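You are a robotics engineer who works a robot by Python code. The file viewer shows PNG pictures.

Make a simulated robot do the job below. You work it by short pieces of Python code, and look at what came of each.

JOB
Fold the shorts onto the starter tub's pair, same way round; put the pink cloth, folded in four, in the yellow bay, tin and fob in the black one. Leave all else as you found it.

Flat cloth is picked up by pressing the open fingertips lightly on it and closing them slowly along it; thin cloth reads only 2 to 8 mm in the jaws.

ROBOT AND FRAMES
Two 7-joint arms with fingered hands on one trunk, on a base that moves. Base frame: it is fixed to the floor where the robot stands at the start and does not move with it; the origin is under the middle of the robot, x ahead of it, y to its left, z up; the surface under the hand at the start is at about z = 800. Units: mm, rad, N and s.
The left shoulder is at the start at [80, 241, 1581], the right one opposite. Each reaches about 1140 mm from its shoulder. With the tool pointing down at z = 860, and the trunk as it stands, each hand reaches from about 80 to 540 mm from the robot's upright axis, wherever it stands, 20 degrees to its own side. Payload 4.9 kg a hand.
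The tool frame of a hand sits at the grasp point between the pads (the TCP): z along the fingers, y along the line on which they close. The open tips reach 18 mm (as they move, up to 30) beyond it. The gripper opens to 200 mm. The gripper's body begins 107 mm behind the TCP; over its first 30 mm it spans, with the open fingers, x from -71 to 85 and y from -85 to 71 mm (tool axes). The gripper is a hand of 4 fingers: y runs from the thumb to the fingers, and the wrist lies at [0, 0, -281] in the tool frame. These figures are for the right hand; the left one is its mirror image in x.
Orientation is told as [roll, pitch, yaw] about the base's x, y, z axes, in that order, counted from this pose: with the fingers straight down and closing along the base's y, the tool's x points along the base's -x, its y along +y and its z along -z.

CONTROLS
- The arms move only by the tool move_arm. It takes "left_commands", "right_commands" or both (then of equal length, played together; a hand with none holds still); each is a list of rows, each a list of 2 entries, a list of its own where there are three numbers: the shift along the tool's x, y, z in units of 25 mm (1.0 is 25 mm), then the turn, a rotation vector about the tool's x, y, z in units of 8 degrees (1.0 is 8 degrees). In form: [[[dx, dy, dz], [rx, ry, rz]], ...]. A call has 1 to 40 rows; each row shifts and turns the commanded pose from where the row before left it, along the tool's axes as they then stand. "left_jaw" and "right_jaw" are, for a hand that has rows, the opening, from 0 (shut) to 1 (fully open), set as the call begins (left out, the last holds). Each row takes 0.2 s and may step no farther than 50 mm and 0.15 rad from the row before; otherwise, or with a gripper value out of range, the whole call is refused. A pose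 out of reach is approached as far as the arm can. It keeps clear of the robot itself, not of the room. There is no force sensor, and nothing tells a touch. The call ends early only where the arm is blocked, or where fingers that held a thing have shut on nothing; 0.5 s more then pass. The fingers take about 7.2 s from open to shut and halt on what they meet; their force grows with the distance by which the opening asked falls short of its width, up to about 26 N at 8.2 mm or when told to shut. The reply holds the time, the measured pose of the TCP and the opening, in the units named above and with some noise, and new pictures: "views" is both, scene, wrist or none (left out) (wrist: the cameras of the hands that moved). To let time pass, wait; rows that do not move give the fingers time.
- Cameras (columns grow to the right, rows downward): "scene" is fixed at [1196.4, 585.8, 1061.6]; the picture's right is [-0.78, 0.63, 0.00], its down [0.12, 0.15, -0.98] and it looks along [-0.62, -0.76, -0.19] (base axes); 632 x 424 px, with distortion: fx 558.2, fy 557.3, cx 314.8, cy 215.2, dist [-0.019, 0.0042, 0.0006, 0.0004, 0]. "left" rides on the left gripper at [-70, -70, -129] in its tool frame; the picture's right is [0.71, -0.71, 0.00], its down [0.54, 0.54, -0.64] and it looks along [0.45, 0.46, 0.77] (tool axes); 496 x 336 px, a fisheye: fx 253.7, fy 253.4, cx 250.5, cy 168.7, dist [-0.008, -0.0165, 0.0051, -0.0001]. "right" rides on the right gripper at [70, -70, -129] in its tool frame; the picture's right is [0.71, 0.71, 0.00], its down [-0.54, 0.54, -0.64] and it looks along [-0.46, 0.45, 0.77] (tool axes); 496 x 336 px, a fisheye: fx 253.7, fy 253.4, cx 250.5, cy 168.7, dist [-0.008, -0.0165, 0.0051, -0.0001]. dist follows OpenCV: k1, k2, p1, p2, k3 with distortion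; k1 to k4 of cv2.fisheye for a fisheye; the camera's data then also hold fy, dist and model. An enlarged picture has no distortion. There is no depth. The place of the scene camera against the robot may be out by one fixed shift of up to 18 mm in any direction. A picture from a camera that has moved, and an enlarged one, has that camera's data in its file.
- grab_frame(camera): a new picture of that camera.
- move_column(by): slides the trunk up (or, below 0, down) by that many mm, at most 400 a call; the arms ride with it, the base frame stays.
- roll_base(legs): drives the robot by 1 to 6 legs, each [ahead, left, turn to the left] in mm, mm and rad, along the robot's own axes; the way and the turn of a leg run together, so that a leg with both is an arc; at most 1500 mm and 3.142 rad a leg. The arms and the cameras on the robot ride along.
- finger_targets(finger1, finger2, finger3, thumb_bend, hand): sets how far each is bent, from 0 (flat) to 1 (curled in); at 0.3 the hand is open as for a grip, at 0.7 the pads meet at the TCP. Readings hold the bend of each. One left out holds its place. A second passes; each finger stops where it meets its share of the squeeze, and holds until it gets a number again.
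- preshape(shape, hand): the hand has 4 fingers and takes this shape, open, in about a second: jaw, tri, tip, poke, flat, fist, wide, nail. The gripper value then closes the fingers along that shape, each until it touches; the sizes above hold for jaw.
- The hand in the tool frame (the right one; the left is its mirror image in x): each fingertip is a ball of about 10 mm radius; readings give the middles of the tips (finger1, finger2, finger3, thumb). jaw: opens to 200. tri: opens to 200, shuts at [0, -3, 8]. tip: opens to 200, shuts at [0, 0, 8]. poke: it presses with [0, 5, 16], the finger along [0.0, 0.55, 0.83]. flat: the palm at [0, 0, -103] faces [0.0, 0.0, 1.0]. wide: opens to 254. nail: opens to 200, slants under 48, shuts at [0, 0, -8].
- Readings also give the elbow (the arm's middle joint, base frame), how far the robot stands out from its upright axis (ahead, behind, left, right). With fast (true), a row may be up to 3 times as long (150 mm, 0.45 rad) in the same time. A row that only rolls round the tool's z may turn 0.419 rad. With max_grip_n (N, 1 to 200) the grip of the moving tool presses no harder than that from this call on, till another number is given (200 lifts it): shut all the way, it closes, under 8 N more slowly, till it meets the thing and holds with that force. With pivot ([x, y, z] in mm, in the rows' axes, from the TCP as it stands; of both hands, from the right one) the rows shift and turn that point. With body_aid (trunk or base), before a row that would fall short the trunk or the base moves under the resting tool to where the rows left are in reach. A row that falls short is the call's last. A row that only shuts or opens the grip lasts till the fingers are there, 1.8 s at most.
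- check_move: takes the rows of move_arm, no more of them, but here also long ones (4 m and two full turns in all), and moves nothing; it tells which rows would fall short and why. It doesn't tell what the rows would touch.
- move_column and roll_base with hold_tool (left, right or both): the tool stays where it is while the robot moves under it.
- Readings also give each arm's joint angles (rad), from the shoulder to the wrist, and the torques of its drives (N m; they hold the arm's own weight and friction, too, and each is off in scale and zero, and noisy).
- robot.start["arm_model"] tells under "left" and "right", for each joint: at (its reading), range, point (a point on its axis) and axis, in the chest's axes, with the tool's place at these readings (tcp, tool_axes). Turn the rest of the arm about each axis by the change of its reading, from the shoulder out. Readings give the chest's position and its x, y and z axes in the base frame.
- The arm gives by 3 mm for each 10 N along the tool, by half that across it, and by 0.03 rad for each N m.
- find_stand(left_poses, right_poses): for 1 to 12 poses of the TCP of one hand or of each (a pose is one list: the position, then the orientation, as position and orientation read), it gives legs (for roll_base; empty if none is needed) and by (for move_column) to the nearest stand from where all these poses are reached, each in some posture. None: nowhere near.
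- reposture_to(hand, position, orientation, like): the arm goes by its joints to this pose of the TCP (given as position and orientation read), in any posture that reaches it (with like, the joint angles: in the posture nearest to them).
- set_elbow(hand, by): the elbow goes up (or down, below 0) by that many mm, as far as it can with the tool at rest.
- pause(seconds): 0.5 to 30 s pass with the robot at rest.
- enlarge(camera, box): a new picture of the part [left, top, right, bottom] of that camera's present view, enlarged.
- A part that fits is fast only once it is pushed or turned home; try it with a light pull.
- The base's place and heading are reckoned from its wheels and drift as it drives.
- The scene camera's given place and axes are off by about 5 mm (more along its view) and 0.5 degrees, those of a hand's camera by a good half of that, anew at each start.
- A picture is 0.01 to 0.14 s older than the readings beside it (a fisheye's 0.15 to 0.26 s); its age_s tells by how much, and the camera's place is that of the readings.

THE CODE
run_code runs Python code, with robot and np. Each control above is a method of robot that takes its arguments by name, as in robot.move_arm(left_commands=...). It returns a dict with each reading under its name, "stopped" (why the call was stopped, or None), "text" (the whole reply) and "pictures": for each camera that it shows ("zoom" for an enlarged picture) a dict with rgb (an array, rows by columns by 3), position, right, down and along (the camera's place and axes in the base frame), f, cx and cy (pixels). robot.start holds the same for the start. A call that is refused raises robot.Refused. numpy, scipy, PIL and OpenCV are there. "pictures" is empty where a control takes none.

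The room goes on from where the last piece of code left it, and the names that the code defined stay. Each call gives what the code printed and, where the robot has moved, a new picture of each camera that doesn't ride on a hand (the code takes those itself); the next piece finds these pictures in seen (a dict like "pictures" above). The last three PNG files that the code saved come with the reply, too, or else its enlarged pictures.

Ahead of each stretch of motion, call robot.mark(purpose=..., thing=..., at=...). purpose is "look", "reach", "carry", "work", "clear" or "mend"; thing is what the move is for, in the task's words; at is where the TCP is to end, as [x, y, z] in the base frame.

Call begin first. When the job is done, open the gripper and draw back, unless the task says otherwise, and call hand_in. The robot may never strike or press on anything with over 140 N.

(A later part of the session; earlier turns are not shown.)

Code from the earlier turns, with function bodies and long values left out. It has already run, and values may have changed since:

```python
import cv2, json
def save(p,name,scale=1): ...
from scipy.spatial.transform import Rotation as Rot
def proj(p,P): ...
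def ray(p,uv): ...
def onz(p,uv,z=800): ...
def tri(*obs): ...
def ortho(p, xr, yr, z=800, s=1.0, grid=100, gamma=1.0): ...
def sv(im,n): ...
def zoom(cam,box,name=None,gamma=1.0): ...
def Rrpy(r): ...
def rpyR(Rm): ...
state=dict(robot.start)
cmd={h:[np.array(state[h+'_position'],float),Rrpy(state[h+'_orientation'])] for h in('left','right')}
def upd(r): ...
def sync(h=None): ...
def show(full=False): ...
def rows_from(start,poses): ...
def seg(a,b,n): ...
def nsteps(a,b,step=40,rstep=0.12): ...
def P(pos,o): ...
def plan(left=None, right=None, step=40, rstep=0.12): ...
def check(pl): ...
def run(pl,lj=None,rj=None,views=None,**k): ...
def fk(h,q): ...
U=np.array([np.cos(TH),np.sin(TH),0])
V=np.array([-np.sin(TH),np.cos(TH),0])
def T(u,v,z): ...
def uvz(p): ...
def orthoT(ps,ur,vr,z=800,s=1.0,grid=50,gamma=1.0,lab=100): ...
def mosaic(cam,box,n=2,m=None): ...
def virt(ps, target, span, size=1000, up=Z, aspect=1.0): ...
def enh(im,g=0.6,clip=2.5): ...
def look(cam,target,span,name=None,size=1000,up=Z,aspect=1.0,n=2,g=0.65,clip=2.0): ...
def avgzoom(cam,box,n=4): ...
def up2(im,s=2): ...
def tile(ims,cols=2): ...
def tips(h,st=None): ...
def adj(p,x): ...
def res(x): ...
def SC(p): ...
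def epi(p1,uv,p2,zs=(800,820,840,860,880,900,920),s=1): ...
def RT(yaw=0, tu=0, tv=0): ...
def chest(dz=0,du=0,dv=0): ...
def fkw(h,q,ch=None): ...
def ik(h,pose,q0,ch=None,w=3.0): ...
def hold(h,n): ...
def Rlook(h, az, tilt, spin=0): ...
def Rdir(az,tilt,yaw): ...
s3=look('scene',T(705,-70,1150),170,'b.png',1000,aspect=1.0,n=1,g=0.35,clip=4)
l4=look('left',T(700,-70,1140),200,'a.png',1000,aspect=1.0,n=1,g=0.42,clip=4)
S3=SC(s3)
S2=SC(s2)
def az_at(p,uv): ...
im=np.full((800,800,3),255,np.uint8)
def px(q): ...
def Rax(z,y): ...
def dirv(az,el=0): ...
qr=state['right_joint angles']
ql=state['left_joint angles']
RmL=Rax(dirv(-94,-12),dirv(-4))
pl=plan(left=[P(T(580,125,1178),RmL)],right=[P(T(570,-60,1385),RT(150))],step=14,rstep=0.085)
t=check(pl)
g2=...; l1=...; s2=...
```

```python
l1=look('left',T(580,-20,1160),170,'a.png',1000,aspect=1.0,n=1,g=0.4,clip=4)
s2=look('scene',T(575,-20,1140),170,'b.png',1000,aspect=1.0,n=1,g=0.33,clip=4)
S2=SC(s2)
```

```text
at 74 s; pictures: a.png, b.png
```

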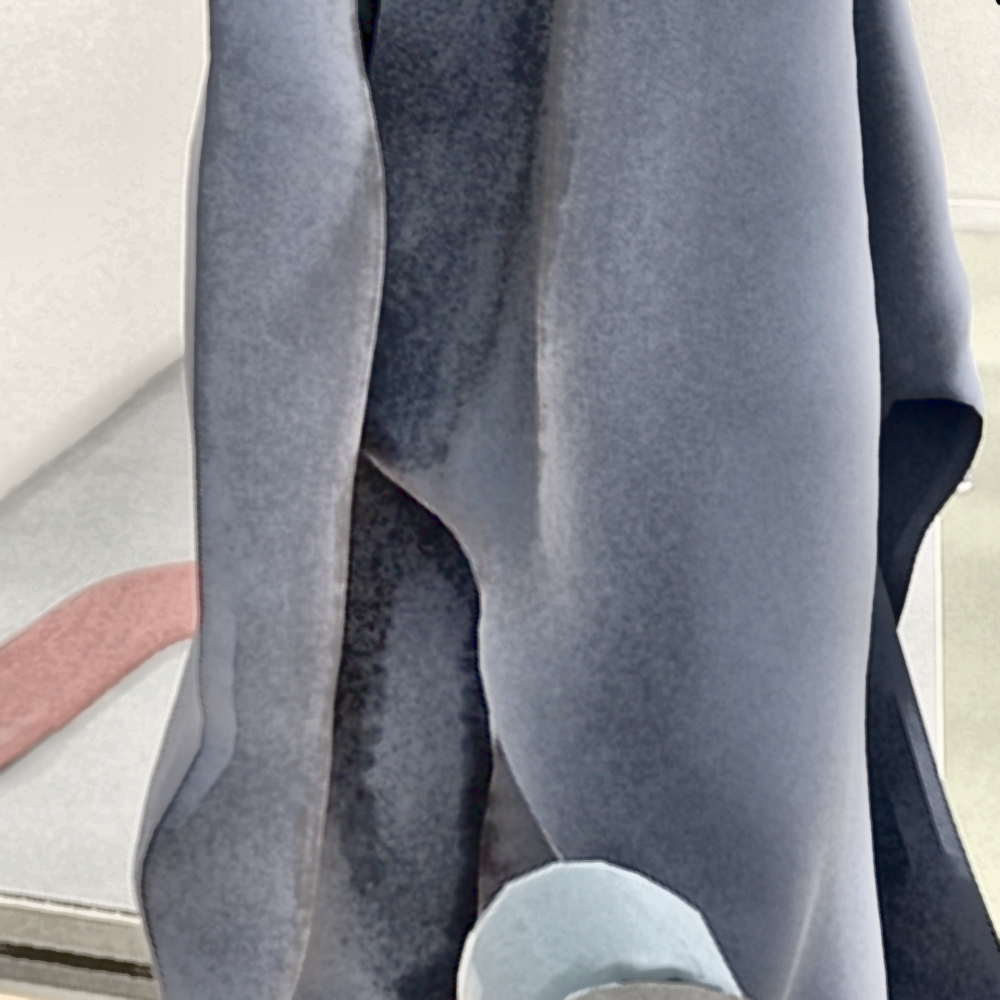

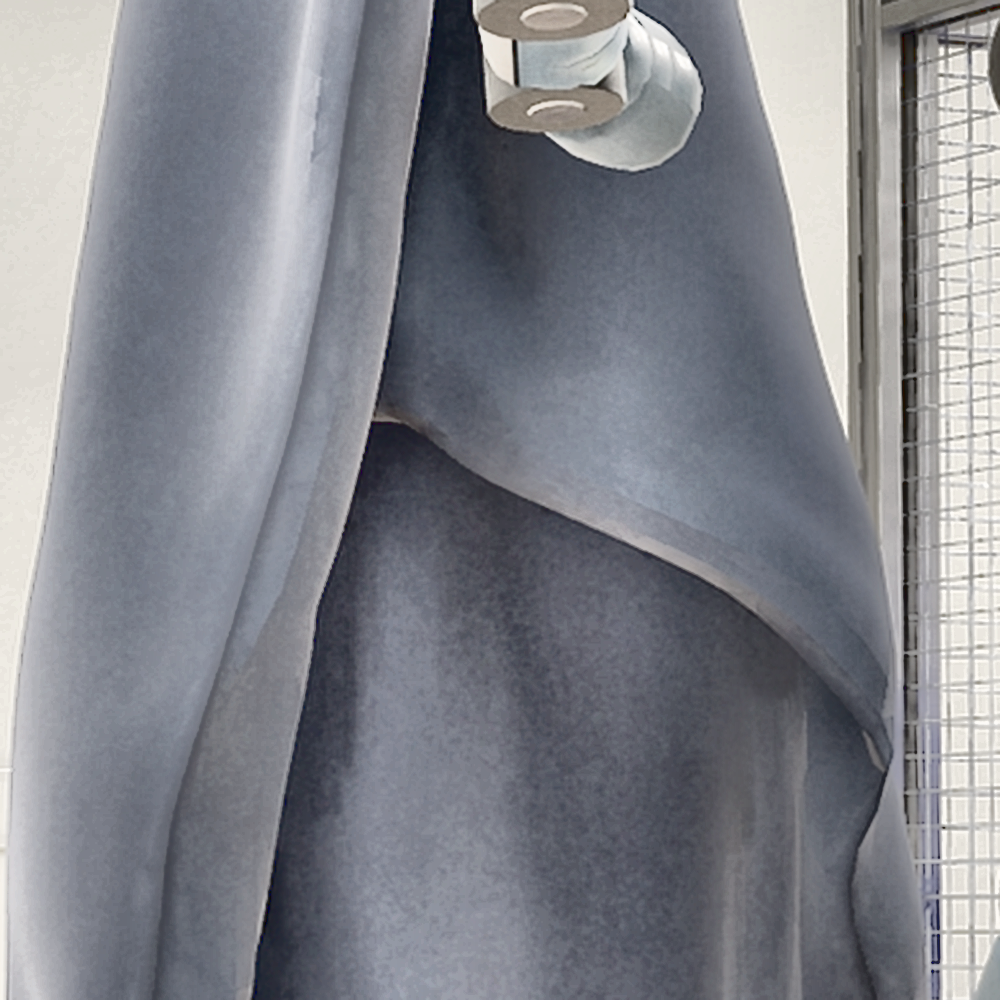

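```python
def dens(pl,n=30):
    pl=np.array(pl,float); return np.concatenate([np.linspace(pl[i],pl[i+1],n,endpoint=False) for i in range(len(pl)-1)]+[pl[-1:]])
def match(p1,uvs,p2,poly):
    D=dens(poly); out=[]
    for uv in uvs:
        best=min((tri((p1,uv),(p2,d)) +(d,) for d in D),key=lambda t:t[1].sum()); out.append(best[0]); print(uv,uvz(best[0]),best[1],best[2].round())
    return out
seamL=[(365,452),(400,482),(440,515),(468,555),(481,600),(480,660),(494,735),(530,810),(560,857)]
seamS=[(372,420),(405,422),(445,452),(490,482),(600,530),(700,575),(780,640),(865,730),(885,770)]
_=match(l1,seamL,S2,seamS)
print('seam1'); _=match(l1,[(197,300),(200,700),(145,870)],S2,[(362,0),(325,250),(290,400),(235,620),(175,820),(160,1000)])
print('bulge'); _=match(l1,[(385,200),(365,440),(345,620)],S2,[(432,0),(372,420),(318,610),(258,1000)])
```

```text
(365, 452) [ 604.2  -38.5 1149.7] [10.7 10.7] [372. 420.]
(400, 482) [ 600.6  -41.6 1146.7] [6.6 6.6] [372. 420.]
(440, 515) [ 596.3  -44.8 1143.3] [2. 2.] [372. 420.]
(468, 555) [ 590.5  -38.4 1140.4] [0.1 0.1] [410. 426.]
(481, 600) [ 586.1  -31.2 1135.1] [0.1 0.1] [450. 455.]
(480, 660) [ 583.4  -18.9 1129.4] [0. 0.] [494. 484.]
(494, 735) [ 577.3   -3.9 1123.6] [0.1 0.1] [563. 514.]
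(530, 810) [ 568.5    7.7 1117.4] [0. 0.] [640. 548.]
(560, 857) [ 562.2   14.  1113.5] [0.1 0.1] [690. 570.]
seam1
(197, 300) [ 620.     9.1 1200.8] [0. 0.] [358.  25.]
(200, 700) [ 630.5   -4.  1123.5] [0. 0.] [264. 503.]
(145, 870) [6.4190e+02 5.0000e-01 1.0889e+03] [0.1 0.1] [207. 713.]
bulge
(385, 200) [ 597.1  -15.3 1210.9] [0.9 0.9] [432.   0.]
(365, 440) [ 602.3  -16.4 1170. ] [0.3 0.3] [398. 238.]
(345, 620) [ 607.4  -16.6 1135.8] [0.1 0.1] [367. 439.]
at 74 s; pictures: none, as the robot has not moved
```

```python
RmL=Rax(dirv(-86,2),dirv(4))
pl=plan(left=[P(T(553,45,1153),RmL),P(T(556,-23,1153),RmL)],step=[18,10]); t=check(pl); print(len(pl['left']),t[:200])
if t.startswith('every'):
    r=run(pl,lj=0.25); show(); print(uvz(tips('left')))
    l1=look('left',T(565,-25,1155),200,'a.png',1000,aspect=1.0,n=1,g=0.45,clip=3)
    s2=look('scene',T(575,-10,1140),260,'b.png',1000,aspect=0.8,n=1,g=0.38,clip=3)
```

```text
12 every row is in reach
left fingertips at the last pose, as now bent (base frame): [[531.0, -162.0, 1298.0], [564.0, -195.0, 1153.0], [530.0, -171.0, 1006.0], [487.0, -178.0, 1153.0]]
left [527.9, -179.7, 1152.4] [3.133, -1.539, 1.363] w 48.9 err [ 1.  -0.7 -0.6] q [1.066, 0.37, -1.665, 1.173, 2.222, -1.117, -0.475] elb [301.0, 327.0, 1343.0]
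right [529.2, -218.9, 1385.2] [-0.005, -0.002, 2.337] w 0.0 err [-0.7 -0.4  0.2] q [0.712, 1.391, -1.672, 2.077, 1.36, -1.564, -2.822] elb [293.0, -564.0, 1677.0]
t 77.3 base [12.0, 40.7, -0.291] chest [20.7, 35.1, 1761.3] stopped None
[[ 556.2   -5.1 1298.3]
 [ 592.   -28.6 1152.1]
 [ 556.9  -15.4 1006.4]
 [ 522.   -33.5 1152.6]]
at 80 s; pictures: scene, a.png, b.png
```

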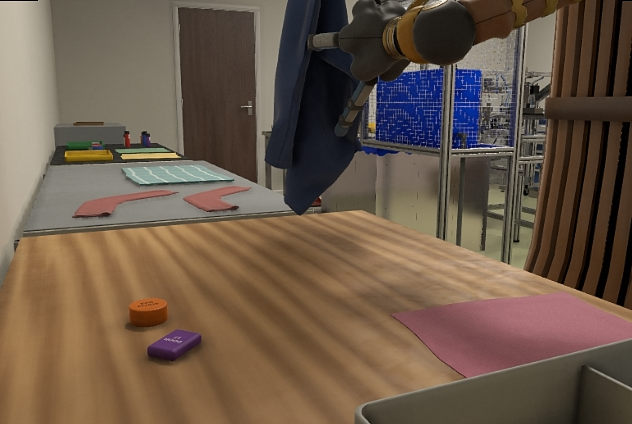

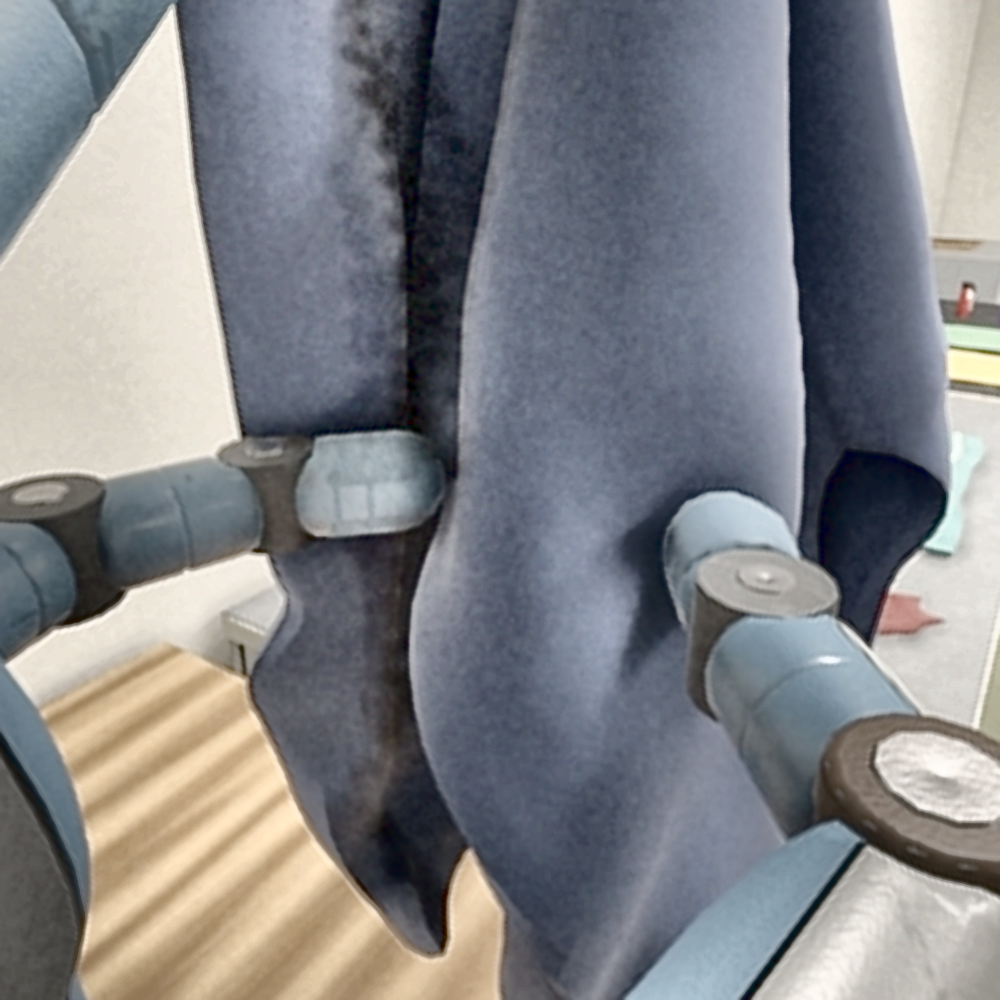

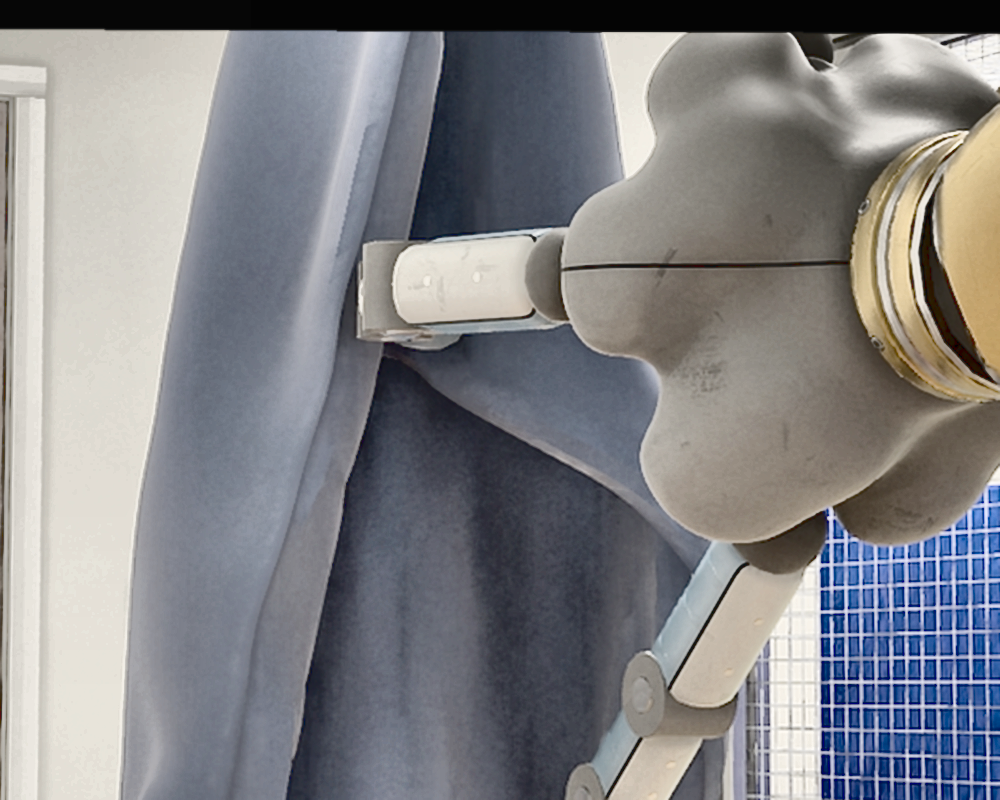

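```python
pl={'left':seg(tuple(cmd['left']),P(T(556,-36,1157),RmL),4)}; pl['left']+=[pl['left'][-1]]*7
r=run(pl,lj=0.0); show(True); print(uvz(tips('left')),state['left_bend'])
l1=look('left',T(560,-35,1157),200,'a.png',1000,aspect=1.0,n=1,g=0.45,clip=3)
s2=look('scene',T(575,-10,1140),260,'b.png',1000,aspect=0.8,n=1,g=0.38,clip=3)
```

```text
left [524.1, -191.7, 1156.4] [3.122, -1.539, 1.374] w 0.0 err [ 0.9 -0.2 -0.6] q [1.051, 0.361, -1.658, 1.187, 2.213, -1.098, -0.463] elb [300.0, 322.0, 1342.0]
   tips [[-131.0, -0.6, -1.1], [0.2, 14.4, 11.4], [131.2, -0.9, -0.5], [-0.8, -5.8, 11.0]] tq [0.95, 8.89, 4.68, 9.38, 1.99, -0.75, -0.01]
right [529.2, -219.0, 1385.2] [-0.005, -0.002, 2.337] w 0.0 err [-0.7 -0.5  0.2] q [0.712, 1.391, -1.672, 2.077, 1.36, -1.564, -2.822] elb [293.0, -564.0, 1677.0]
   tips [[128.0, -0.6, 0.8], [-6.3, 11.2, 9.8], [-115.0, -1.0, 6.6], [0.3, -8.4, 9.2]] tq [-0.18, 26.56, 12.63, 3.34, -0.01, 0.18, 0.1]
t 82.6 base [12.0, 40.7, -0.291] chest [20.8, 35.0, 1761.3] stopped None
[[ 555.9  -30.7 1287.3]
 [ 572.1  -46.3 1156.6]
 [ 556.3  -39.6 1025.2]
 [ 551.9  -47.3 1157.5]] [0.15, 0.67, 0.15, 0.7]
at 84 s; pictures: scene, a.png, b.png
```

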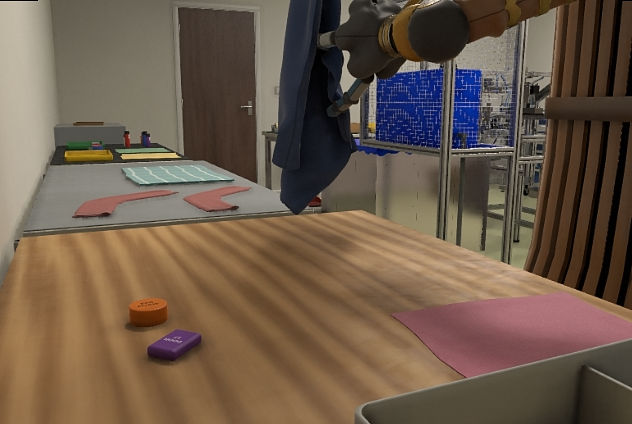

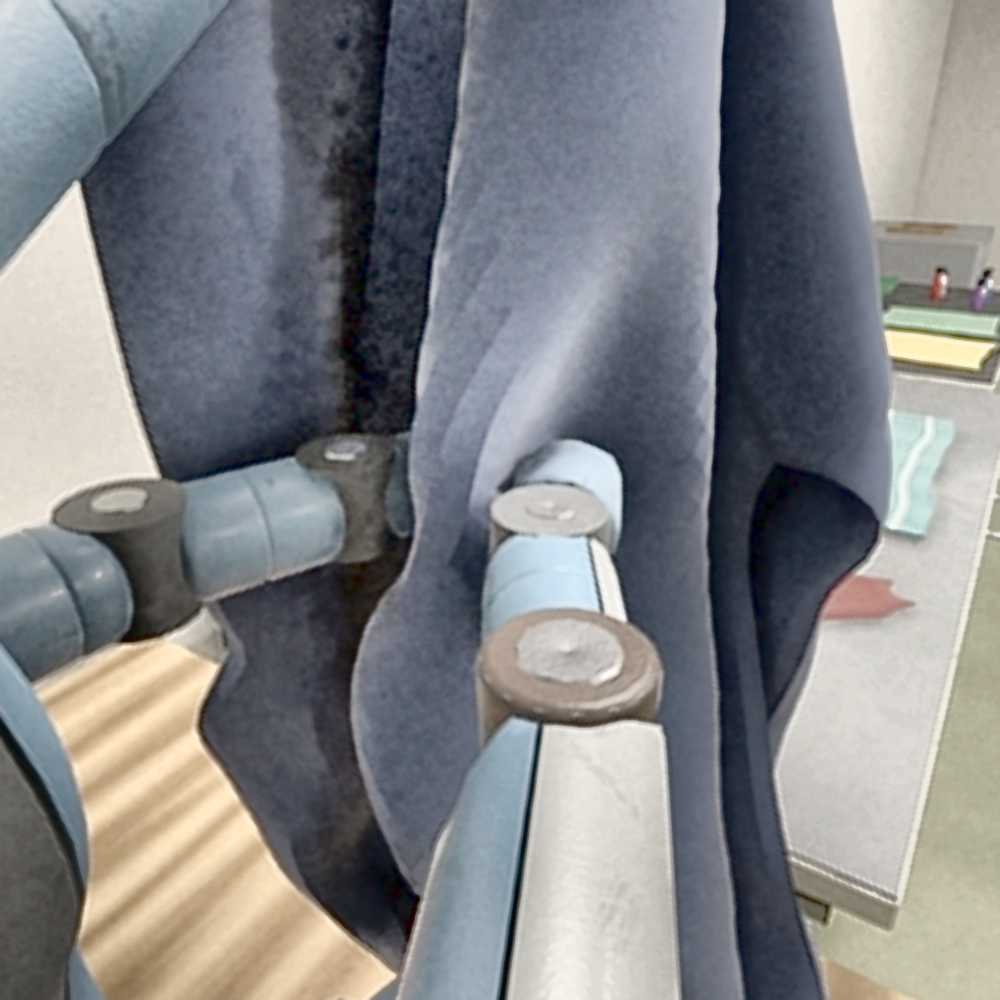

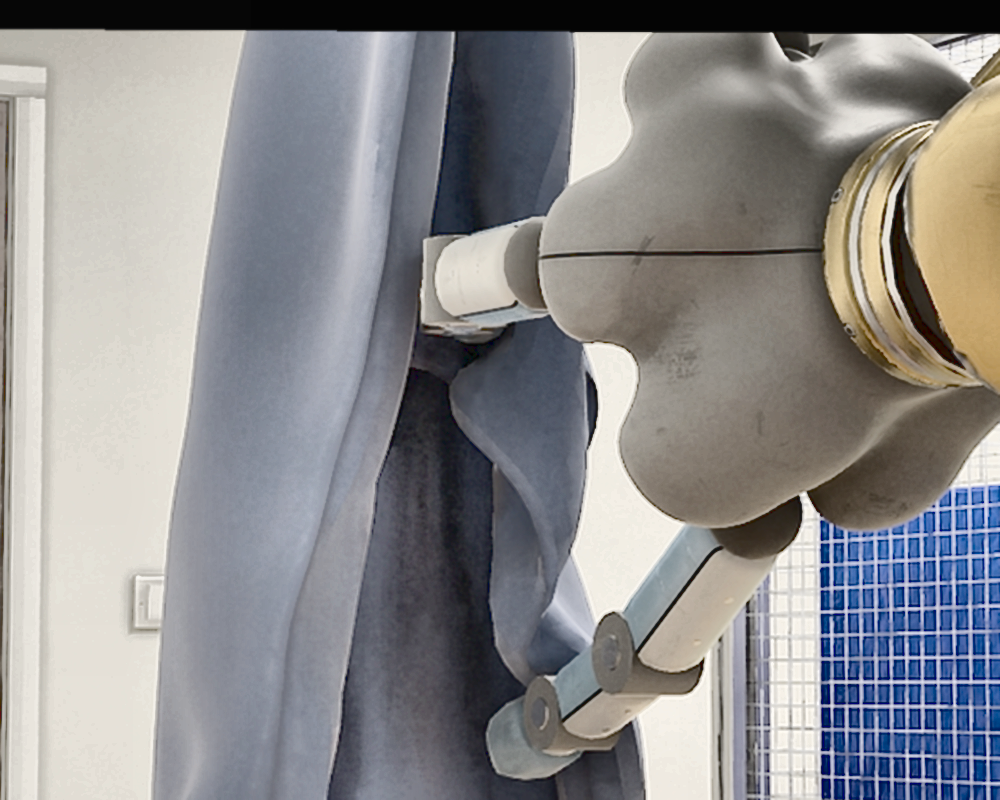

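```python
def handpts(h,pose,tp=None):
    tp=np.array(tp if tp is not None else state[h+'_fingertips'],float); s=1 if h=='right' else -1
    base=np.array([[s*55,0,-103],[0,55,-103],[-s*55,0,-103],[0,-55,-103]],float); pts=[]
    for b_,t_ in zip(base,tp):
        kn=(b_+t_)/2; rad=b_*[1,1,0]/55; kn=kn+rad*max(0,(110-t_@rad))*0.22
        for f in np.linspace(0,1,4): pts+= [np.r_[b_+(kn-b_)*f,15],np.r_[kn+(t_-kn)*f,13]]
    pts+=[[0,0,-140,72],[0,0,-200,45],[0,0,-281,60],[s*70,-70,-135,28]]
    pts=np.array(pts,float); return np.c_[pose[0]+pts[:,:3]@pose[1].T,pts[:,3]]
def gap(pl,tl=None,tr=None):
    n=len(next(iter(pl.values()))); out=[]
    for i in range(n):
        a_=handpts('left',pl['left'][i] if 'left' in pl else cmd['left'],tl); b_=handpts('right',pl['right'][i] if 'right' in pl else cmd['right'],tr)
        D=np.linalg.norm(a_[:,None,:3]-b_[None,:,:3],axis=-1)-a_[:,None,3]-b_[None,:,3]; out.append(int(D.min()))
    return out
def slerp(Ra,Rb,s): return Ra@Rot.from_rotvec(Rot.from_matrix(Ra.T@Rb).as_rotvec()*s).as_matrix()
def tipP(p,Rm): return (np.array(p,float)-Rm[:,2]*10,Rm)   # pose from the pinch point
def pinchpt(h): return cmd[h][0]+cmd[h][1][:,2]*10
pL,pRr=pinchpt('left'),pinchpt('right'); c0=(pL+pRr)/2; d0=pL-pRr; print(np.linalg.norm(d0))
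c1=T(660,20,1330); RL1=RT(-90,10,-30); RR1=RT(125,10,20); N=26
ax=np.cross(d0,V); ang=np.arccos(d0@V/np.linalg.norm(d0)); ax/=np.linalg.norm(ax)
pl={'left':[],'right':[]}
for i in range(1,N+1):
    s=i/N; s=0.5*s+0.5*(3*s*s-2*s**3); d=Rot.from_rotvec(ax*ang*s).apply(d0); c=c0+(c1-c0)*s
    pl['left'].append(tipP(c+d/2,slerp(cmd['left'][1],RL1,s))); pl['right'].append(tipP(c-d/2,slerp(cmd['right'][1],RR1,s)))
print(gap(pl)); t=check(pl); print(t[:300])
if t.startswith('every') and min(gap(pl))>10:
    robot.mark(purpose='work',thing='shorts',at=list(pl['left'][-1][0]))
    r=run(pl); r=upd(robot.pause(seconds=1.0)); show(True)
    s2=look('scene',T(660,20,1020),520,'a.png',900,aspect=0.9,n=1,g=0.45,clip=3)
    l1=look('left',T(660,60,1180),450,'b.png',900,up=U,n=2,g=0.5,clip=2)
    g2=look('right',T(660,-20,1180),450,'c.png',900,up=U,n=2,g=0.5,clip=2)
```

```text
218.50807588418402
[67, 67, 68, 68, 69, 70, 71, 72, 74, 71, 67, 63, 59, 55, 52, 50, 48, 47, 46, 46, 47, 47, 47, 47, 48, 49]
every row is in reach
left fingertips at the last pose, as now bent (base frame): [[637.0, -154.0, 1391.0], [683.0, -66.0, 1332.0], [703.0, 35.0, 1276.0], [664.0, -61.0, 1328.0]]
right fingertips at the last pose, as now bent (base frame): [[651.0, -392.0, 1316.0], [596.0, -269.0, 1327.0], [567.0, -
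left [669.4, -57.6, 1339.2] [0.195, -0.52, -1.904] w 0.0 err [-0.1 -0.5  0.7] q [0.937, 1.386, -1.85, 1.957, 1.403, -0.843, 1.026] elb [532.0, 478.0, 1668.0]
   tips [[-114.7, -0.8, 5.6], [0.1, 13.7, 12.2], [115.9, 0.0, 7.0], [-0.8, -5.8, 11.0]] tq [2.27, 28.19, 12.67, 0.53, 0.15, 0.93, 0.1]
right [606.3, -273.8, 1340.6] [-0.356, -0.18, 1.932] w 0.0 err [0.9 1.  1.4] q [0.965, 1.161, -1.644, 1.974, 1.199, -1.267, -2.761] elb [188.0, -592.0, 1580.0]
   tips [[128.0, -0.6, 0.8], [-6.3, 11.2, 9.8], [-115.0, -1.0, 6.6], [0.3, -8.0, 9.0]] tq [1.17, 26.14, 12.71, 4.78, -0.86, -0.21, 0.06]
t 91.1 base [12.0, 40.7, -0.291] chest [21.9, 35.4, 1761.0] stopped None
at 95 s; pictures: scene, a.png, b.png, c.png
```

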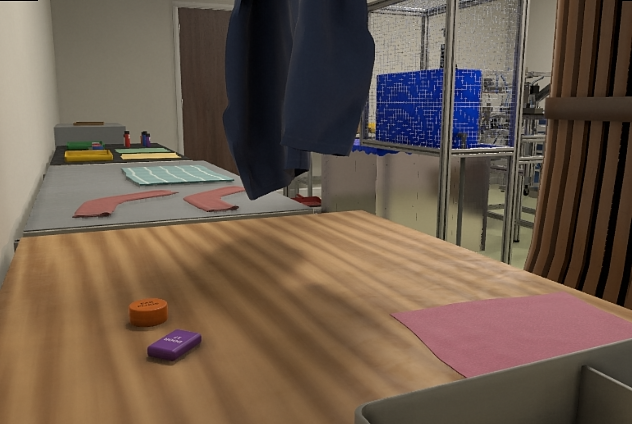

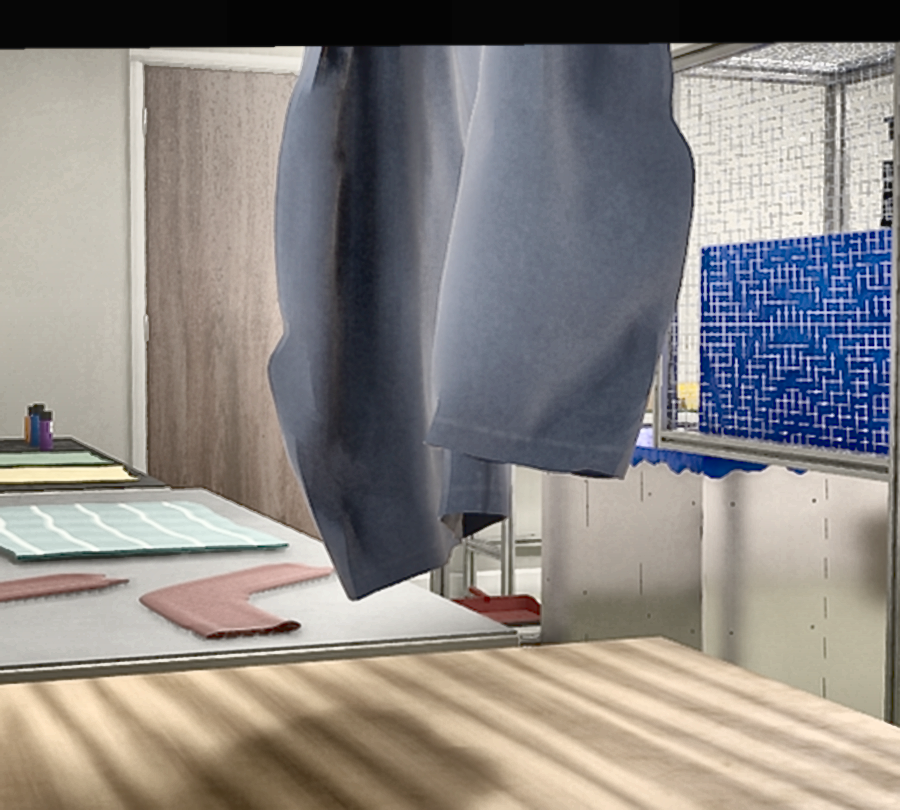

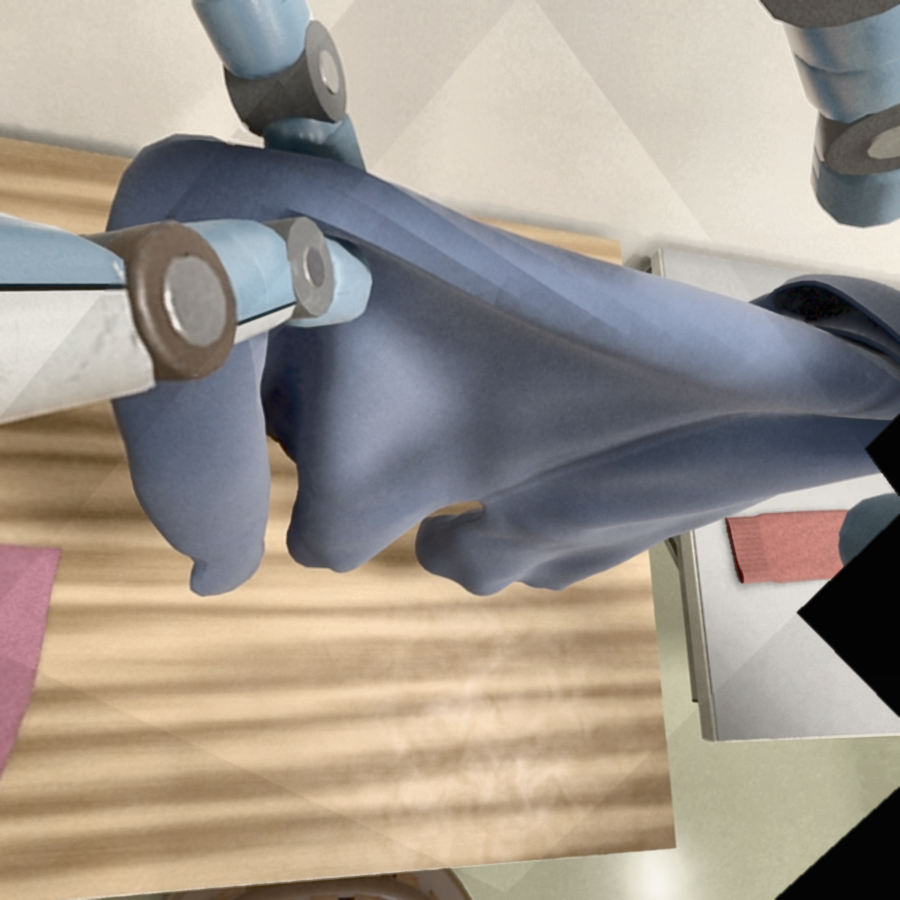

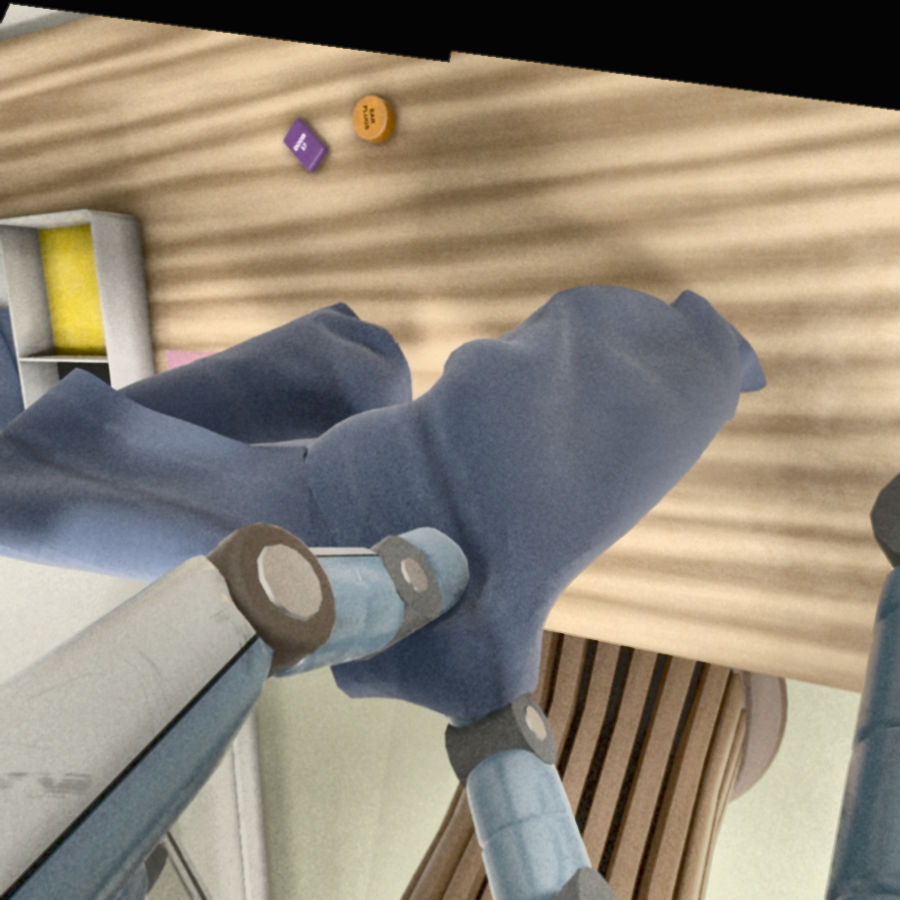

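```python
s2=look('scene',T(660,20,1020),520,'a.png',900,aspect=0.9,n=1,g=0.45,clip=3); S2=SC(s2)
l1=look('left',T(640,40,1050),520,None,900,up=U,n=2,g=0.5,clip=2)
g2=look('right',T(690,0,1050),520,None,900,up=U,n=2,g=0.5,clip=2)
ims=[enh(l1['rgb'],.5,2).copy(),enh(g2['rgb'],.5,2).copy()]
pts=[(355,600),(428,443),(625,478),(505,517),(445,520),(690,160),(272,365)]
for i,uv in enumerate(pts):
    d=ray(S2,uv); Xs=[S2['position']+d*((v-uvz(S2['position'])[1])/(d@V)) for v in range(-200,251,50)]
    print(i,[tuple(uvz(X).astype(int).tolist()) for X in Xs[::3]])
    for im,p in zip(ims,(l1,g2)):
        l=[tuple(map(int,proj(p,X))) for X in Xs]
        for k in range(len(l)-1): cv2.line(im,l[k],l[k+1],(255,0,0),1); cv2.circle(im,l[k],3,(255,255,0) if k!=4 else (0,255,0),-1)
        cv2.putText(im,str(i),l[1],0,0.7,(255,0,0),2)
sv(ims[0],'b.png'); sv(ims[1],'c.png')
```

```text
0 [(656, -200, 859), (700, -50, 885), (745, 100, 911), (789, 250, 937)]
1 [(602, -200, 970), (654, -50, 980), (705, 100, 991), (757, 250, 1002)]
2 [(446, -200, 941), (519, -50, 955), (592, 100, 970), (665, 250, 985)]
3 [(542, -200, 914), (602, -50, 933), (662, 100, 951), (722, 250, 970)]
4 [(589, -200, 914), (642, -50, 932), (696, 100, 951), (749, 250, 969)]
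5 [(394, -200, 1179), (475, -50, 1161), (555, 100, 1143), (635, 250, 1125)]
6 [(716, -200, 1025), (752, -50, 1029), (788, 100, 1032), (824, 250, 1035)]
at 96 s; pictures: a.png, b.png, c.png
```

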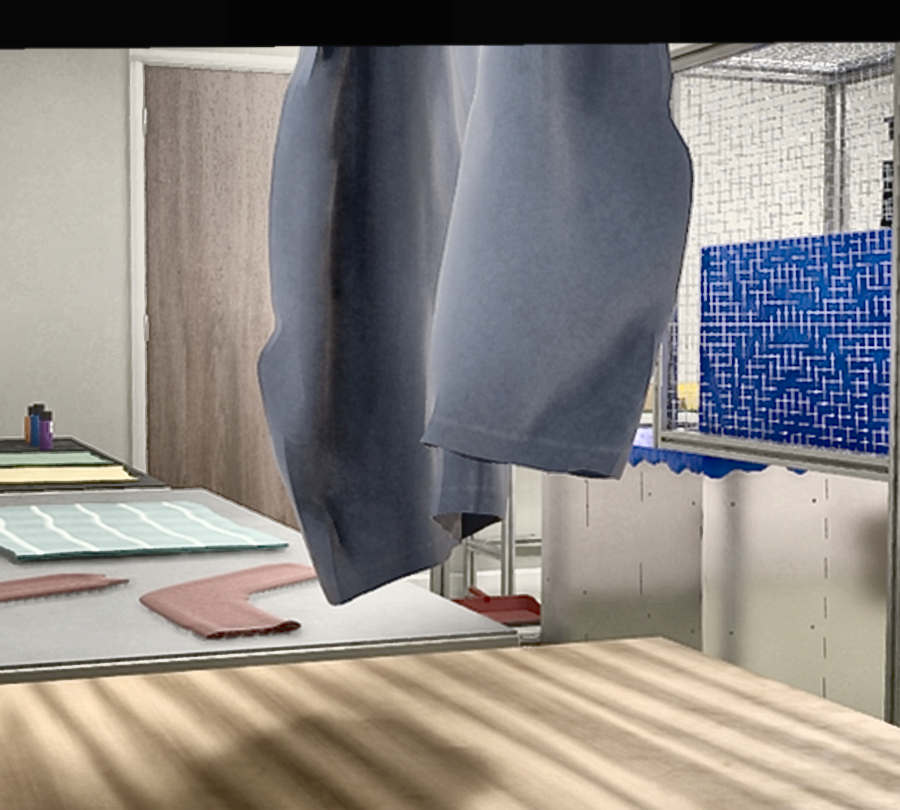

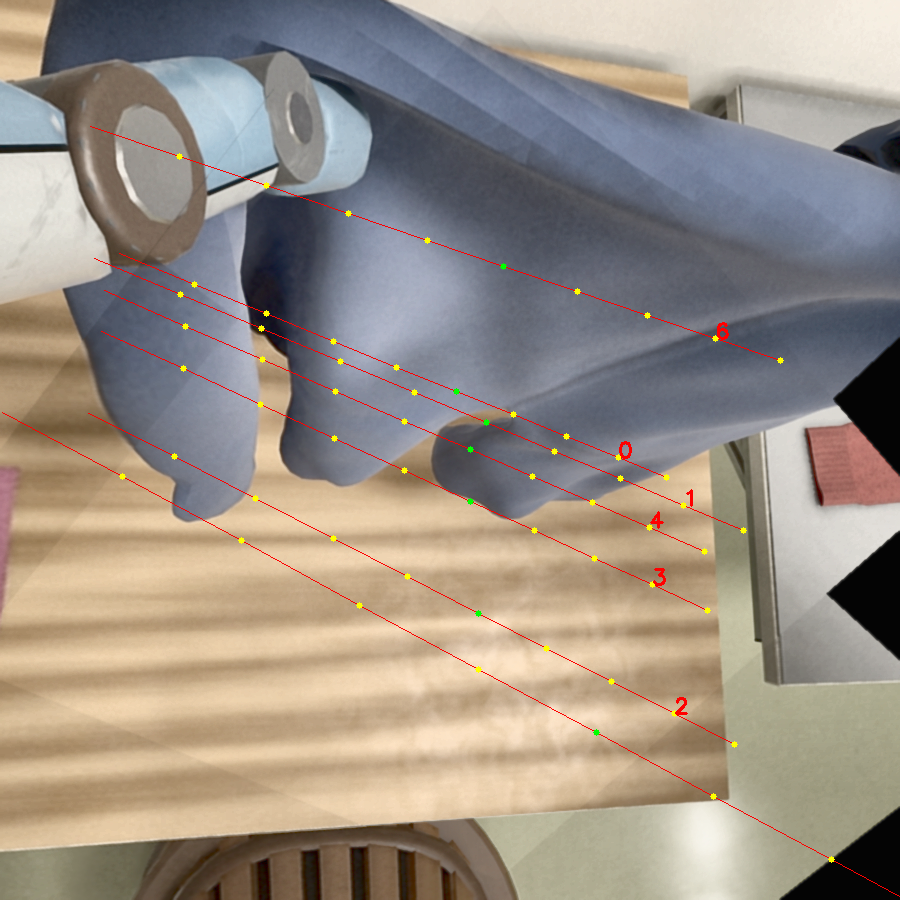

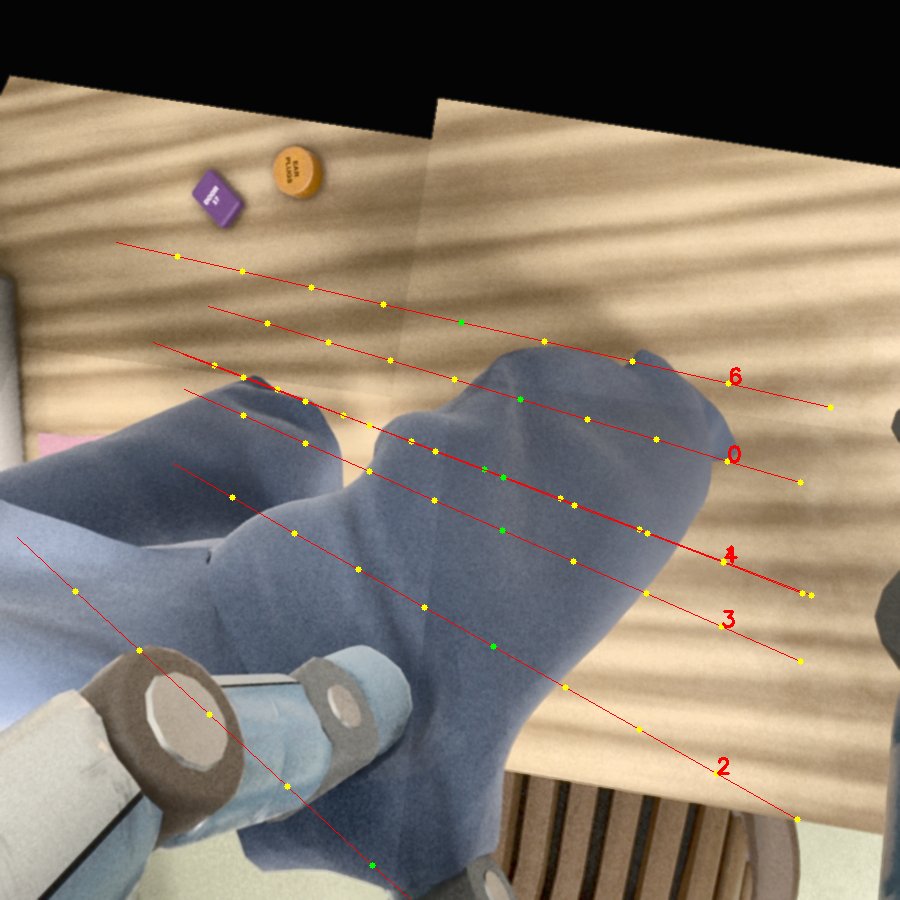

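```python
def two(cs,ds,RLs,RRs,ns,ease=True):
    # waypoints: middle point cs, left-minus-right ds (length is blended apart from direction), orientations; ns rows each
    pL,pRr=pinchpt('left'),pinchpt('right'); c0=(pL+pRr)/2; d0=pL-pRr; RL0,RR0=cmd['left'][1],cmd['right'][1]
    pl={'left':[],'right':[]}
    for c1,d1,RL1,RR1,N in zip(cs,ds,RLs,RRs,ns):
        for i in range(1,N+1):
            s=i/N
            if ease: s=0.5*s+0.5*(3*s*s-2*s**3)
            d=d0+(d1-d0)*s; d=d/np.linalg.norm(d)*(np.linalg.norm(d0)*(1-s)+np.linalg.norm(d1)*s); c=c0+(c1-c0)*s
            pl['left'].append(tipP(c+d/2,slerp(RL0,RL1,s))); pl['right'].append(tipP(c-d/2,slerp(RR0,RR1,s)))
        c0,d0,RL0,RR0=c1,d1,RL1,RR1
    return pl
d1=T(0,208,-75); print(np.linalg.norm(d1))
pl=two([T(850,-5,1250)],[d1],[RT(-115,25,-28)],[RT(50,25,20)],[22])
print(gap(pl)); t=check(pl); print(t[:300])
if t.startswith('every') and min(gap(pl))>10:
    robot.mark(purpose='work',thing='shorts',at=list(pl['left'][-1][0]))
    r=run(pl); r=upd(robot.pause(seconds=1.0)); show(True)
    s2=look('scene',T(850,0,1020),520,'a.png',900,aspect=0.95,n=1,g=0.45,clip=3)
    l1=look('left',T(850,20,1050),520,'b.png',900,up=U,n=2,g=0.5,clip=2)
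    g2=look('right',T(850,-20,1050),520,'c.png',900,up=U,n=2,g=0.5,clip=2)
```

```text
221.10857061633772
[45, 38, 30, 20, 10, 1, -6, -6, 0, 11, 24, 37, 50, 62, 74, 86, 88, 89, 90, 91, 93, 94]
every row is in reach
left fingertips at the last pose, as now bent (base frame): [[763.0, -220.0, 1244.0], [854.0, -152.0, 1219.0], [924.0, -64.0, 1188.0], [840.0, -142.0, 1209.0]]
right fingertips at the last pose, as now bent (base frame): [[693.0, -409.0, 1230.0], [783.0, -331.0, 1291.0], [863.0
at 96 s; pictures: scene
```

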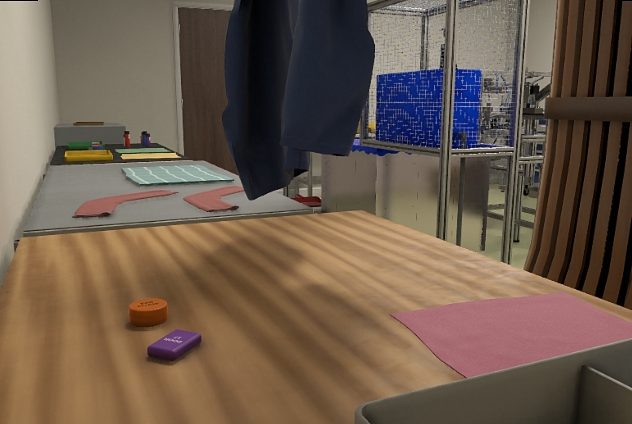

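```python
pl=two([T(750,8,1290),T(850,-5,1250)],[T(0,210,-68),d1],[RT(-100,18,-24),RT(-115,25,-28)],[RT(115,17,28),RT(50,25,20)],[9,13],ease=False)
print(gap(pl)); t=check(pl); print(t[:100])
if t.startswith('every') and min(gap(pl))>10:
    robot.mark(purpose='work',thing='shorts',at=list(pl['left'][-1][0]))
    r=run(pl); r=upd(robot.pause(seconds=1.0)); show(True)
    s2=look('scene',T(850,0,1020),520,'a.png',900,aspect=0.95,n=1,g=0.45,clip=3)
    l1=look('left',T(850,20,1050),520,'b.png',900,up=U,n=2,g=0.5,clip=2)
    g2=look('right',T(850,-20,1050),520,'c.png',900,up=U,n=2,g=0.5,clip=2)
```

```text
[43, 35, 29, 25, 24, 25, 28, 31, 36, 35, 36, 40, 46, 54, 63, 73, 83, 89, 91, 92, 93, 94]
every row is in reach
left fingertips at the last pose, as now bent (base frame): [[763.0, -220.0, 1
left [842.2, -138.2, 1220.8] [0.613, -0.241, -2.368] w 0.0 err [1.4 1.3 0.4] q [0.625, 1.267, -1.922, 1.384, 1.272, -0.527, 0.463] elb [571.0, 348.0, 1613.9]
   tips [[-114.7, -0.8, 5.6], [0.6, 14.4, 12.1], [115.9, 0.0, 7.0], [-0.3, -5.3, 10.6]] tq [1.18, 33.67, 12.47, 1.64, 0.43, 1.96, -0.02]
right [781.0, -346.3, 1297.0] [-0.127, -0.55, 0.627] w 0.0 err [1.3 0.3 1. ] q [0.771, 0.956, -1.386, 1.536, 0.948, -1.133, -1.789] elb [237.0, -519.0, 1509.0]
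   tips [[128.0, -0.6, 0.8], [-3.5, 11.8, 10.8], [-115.0, -1.0, 6.6], [0.3, -8.0, 9.0]] tq [-1.04, 29.6, 11.68, 10.62, -0.14, 1.64, 0.09]
t 102.4 base [12.0, 40.7, -0.291] chest [23.4, 34.6, 1761.0] stopped None
at 106 s; pictures: scene, a.png, b.png, c.png
```

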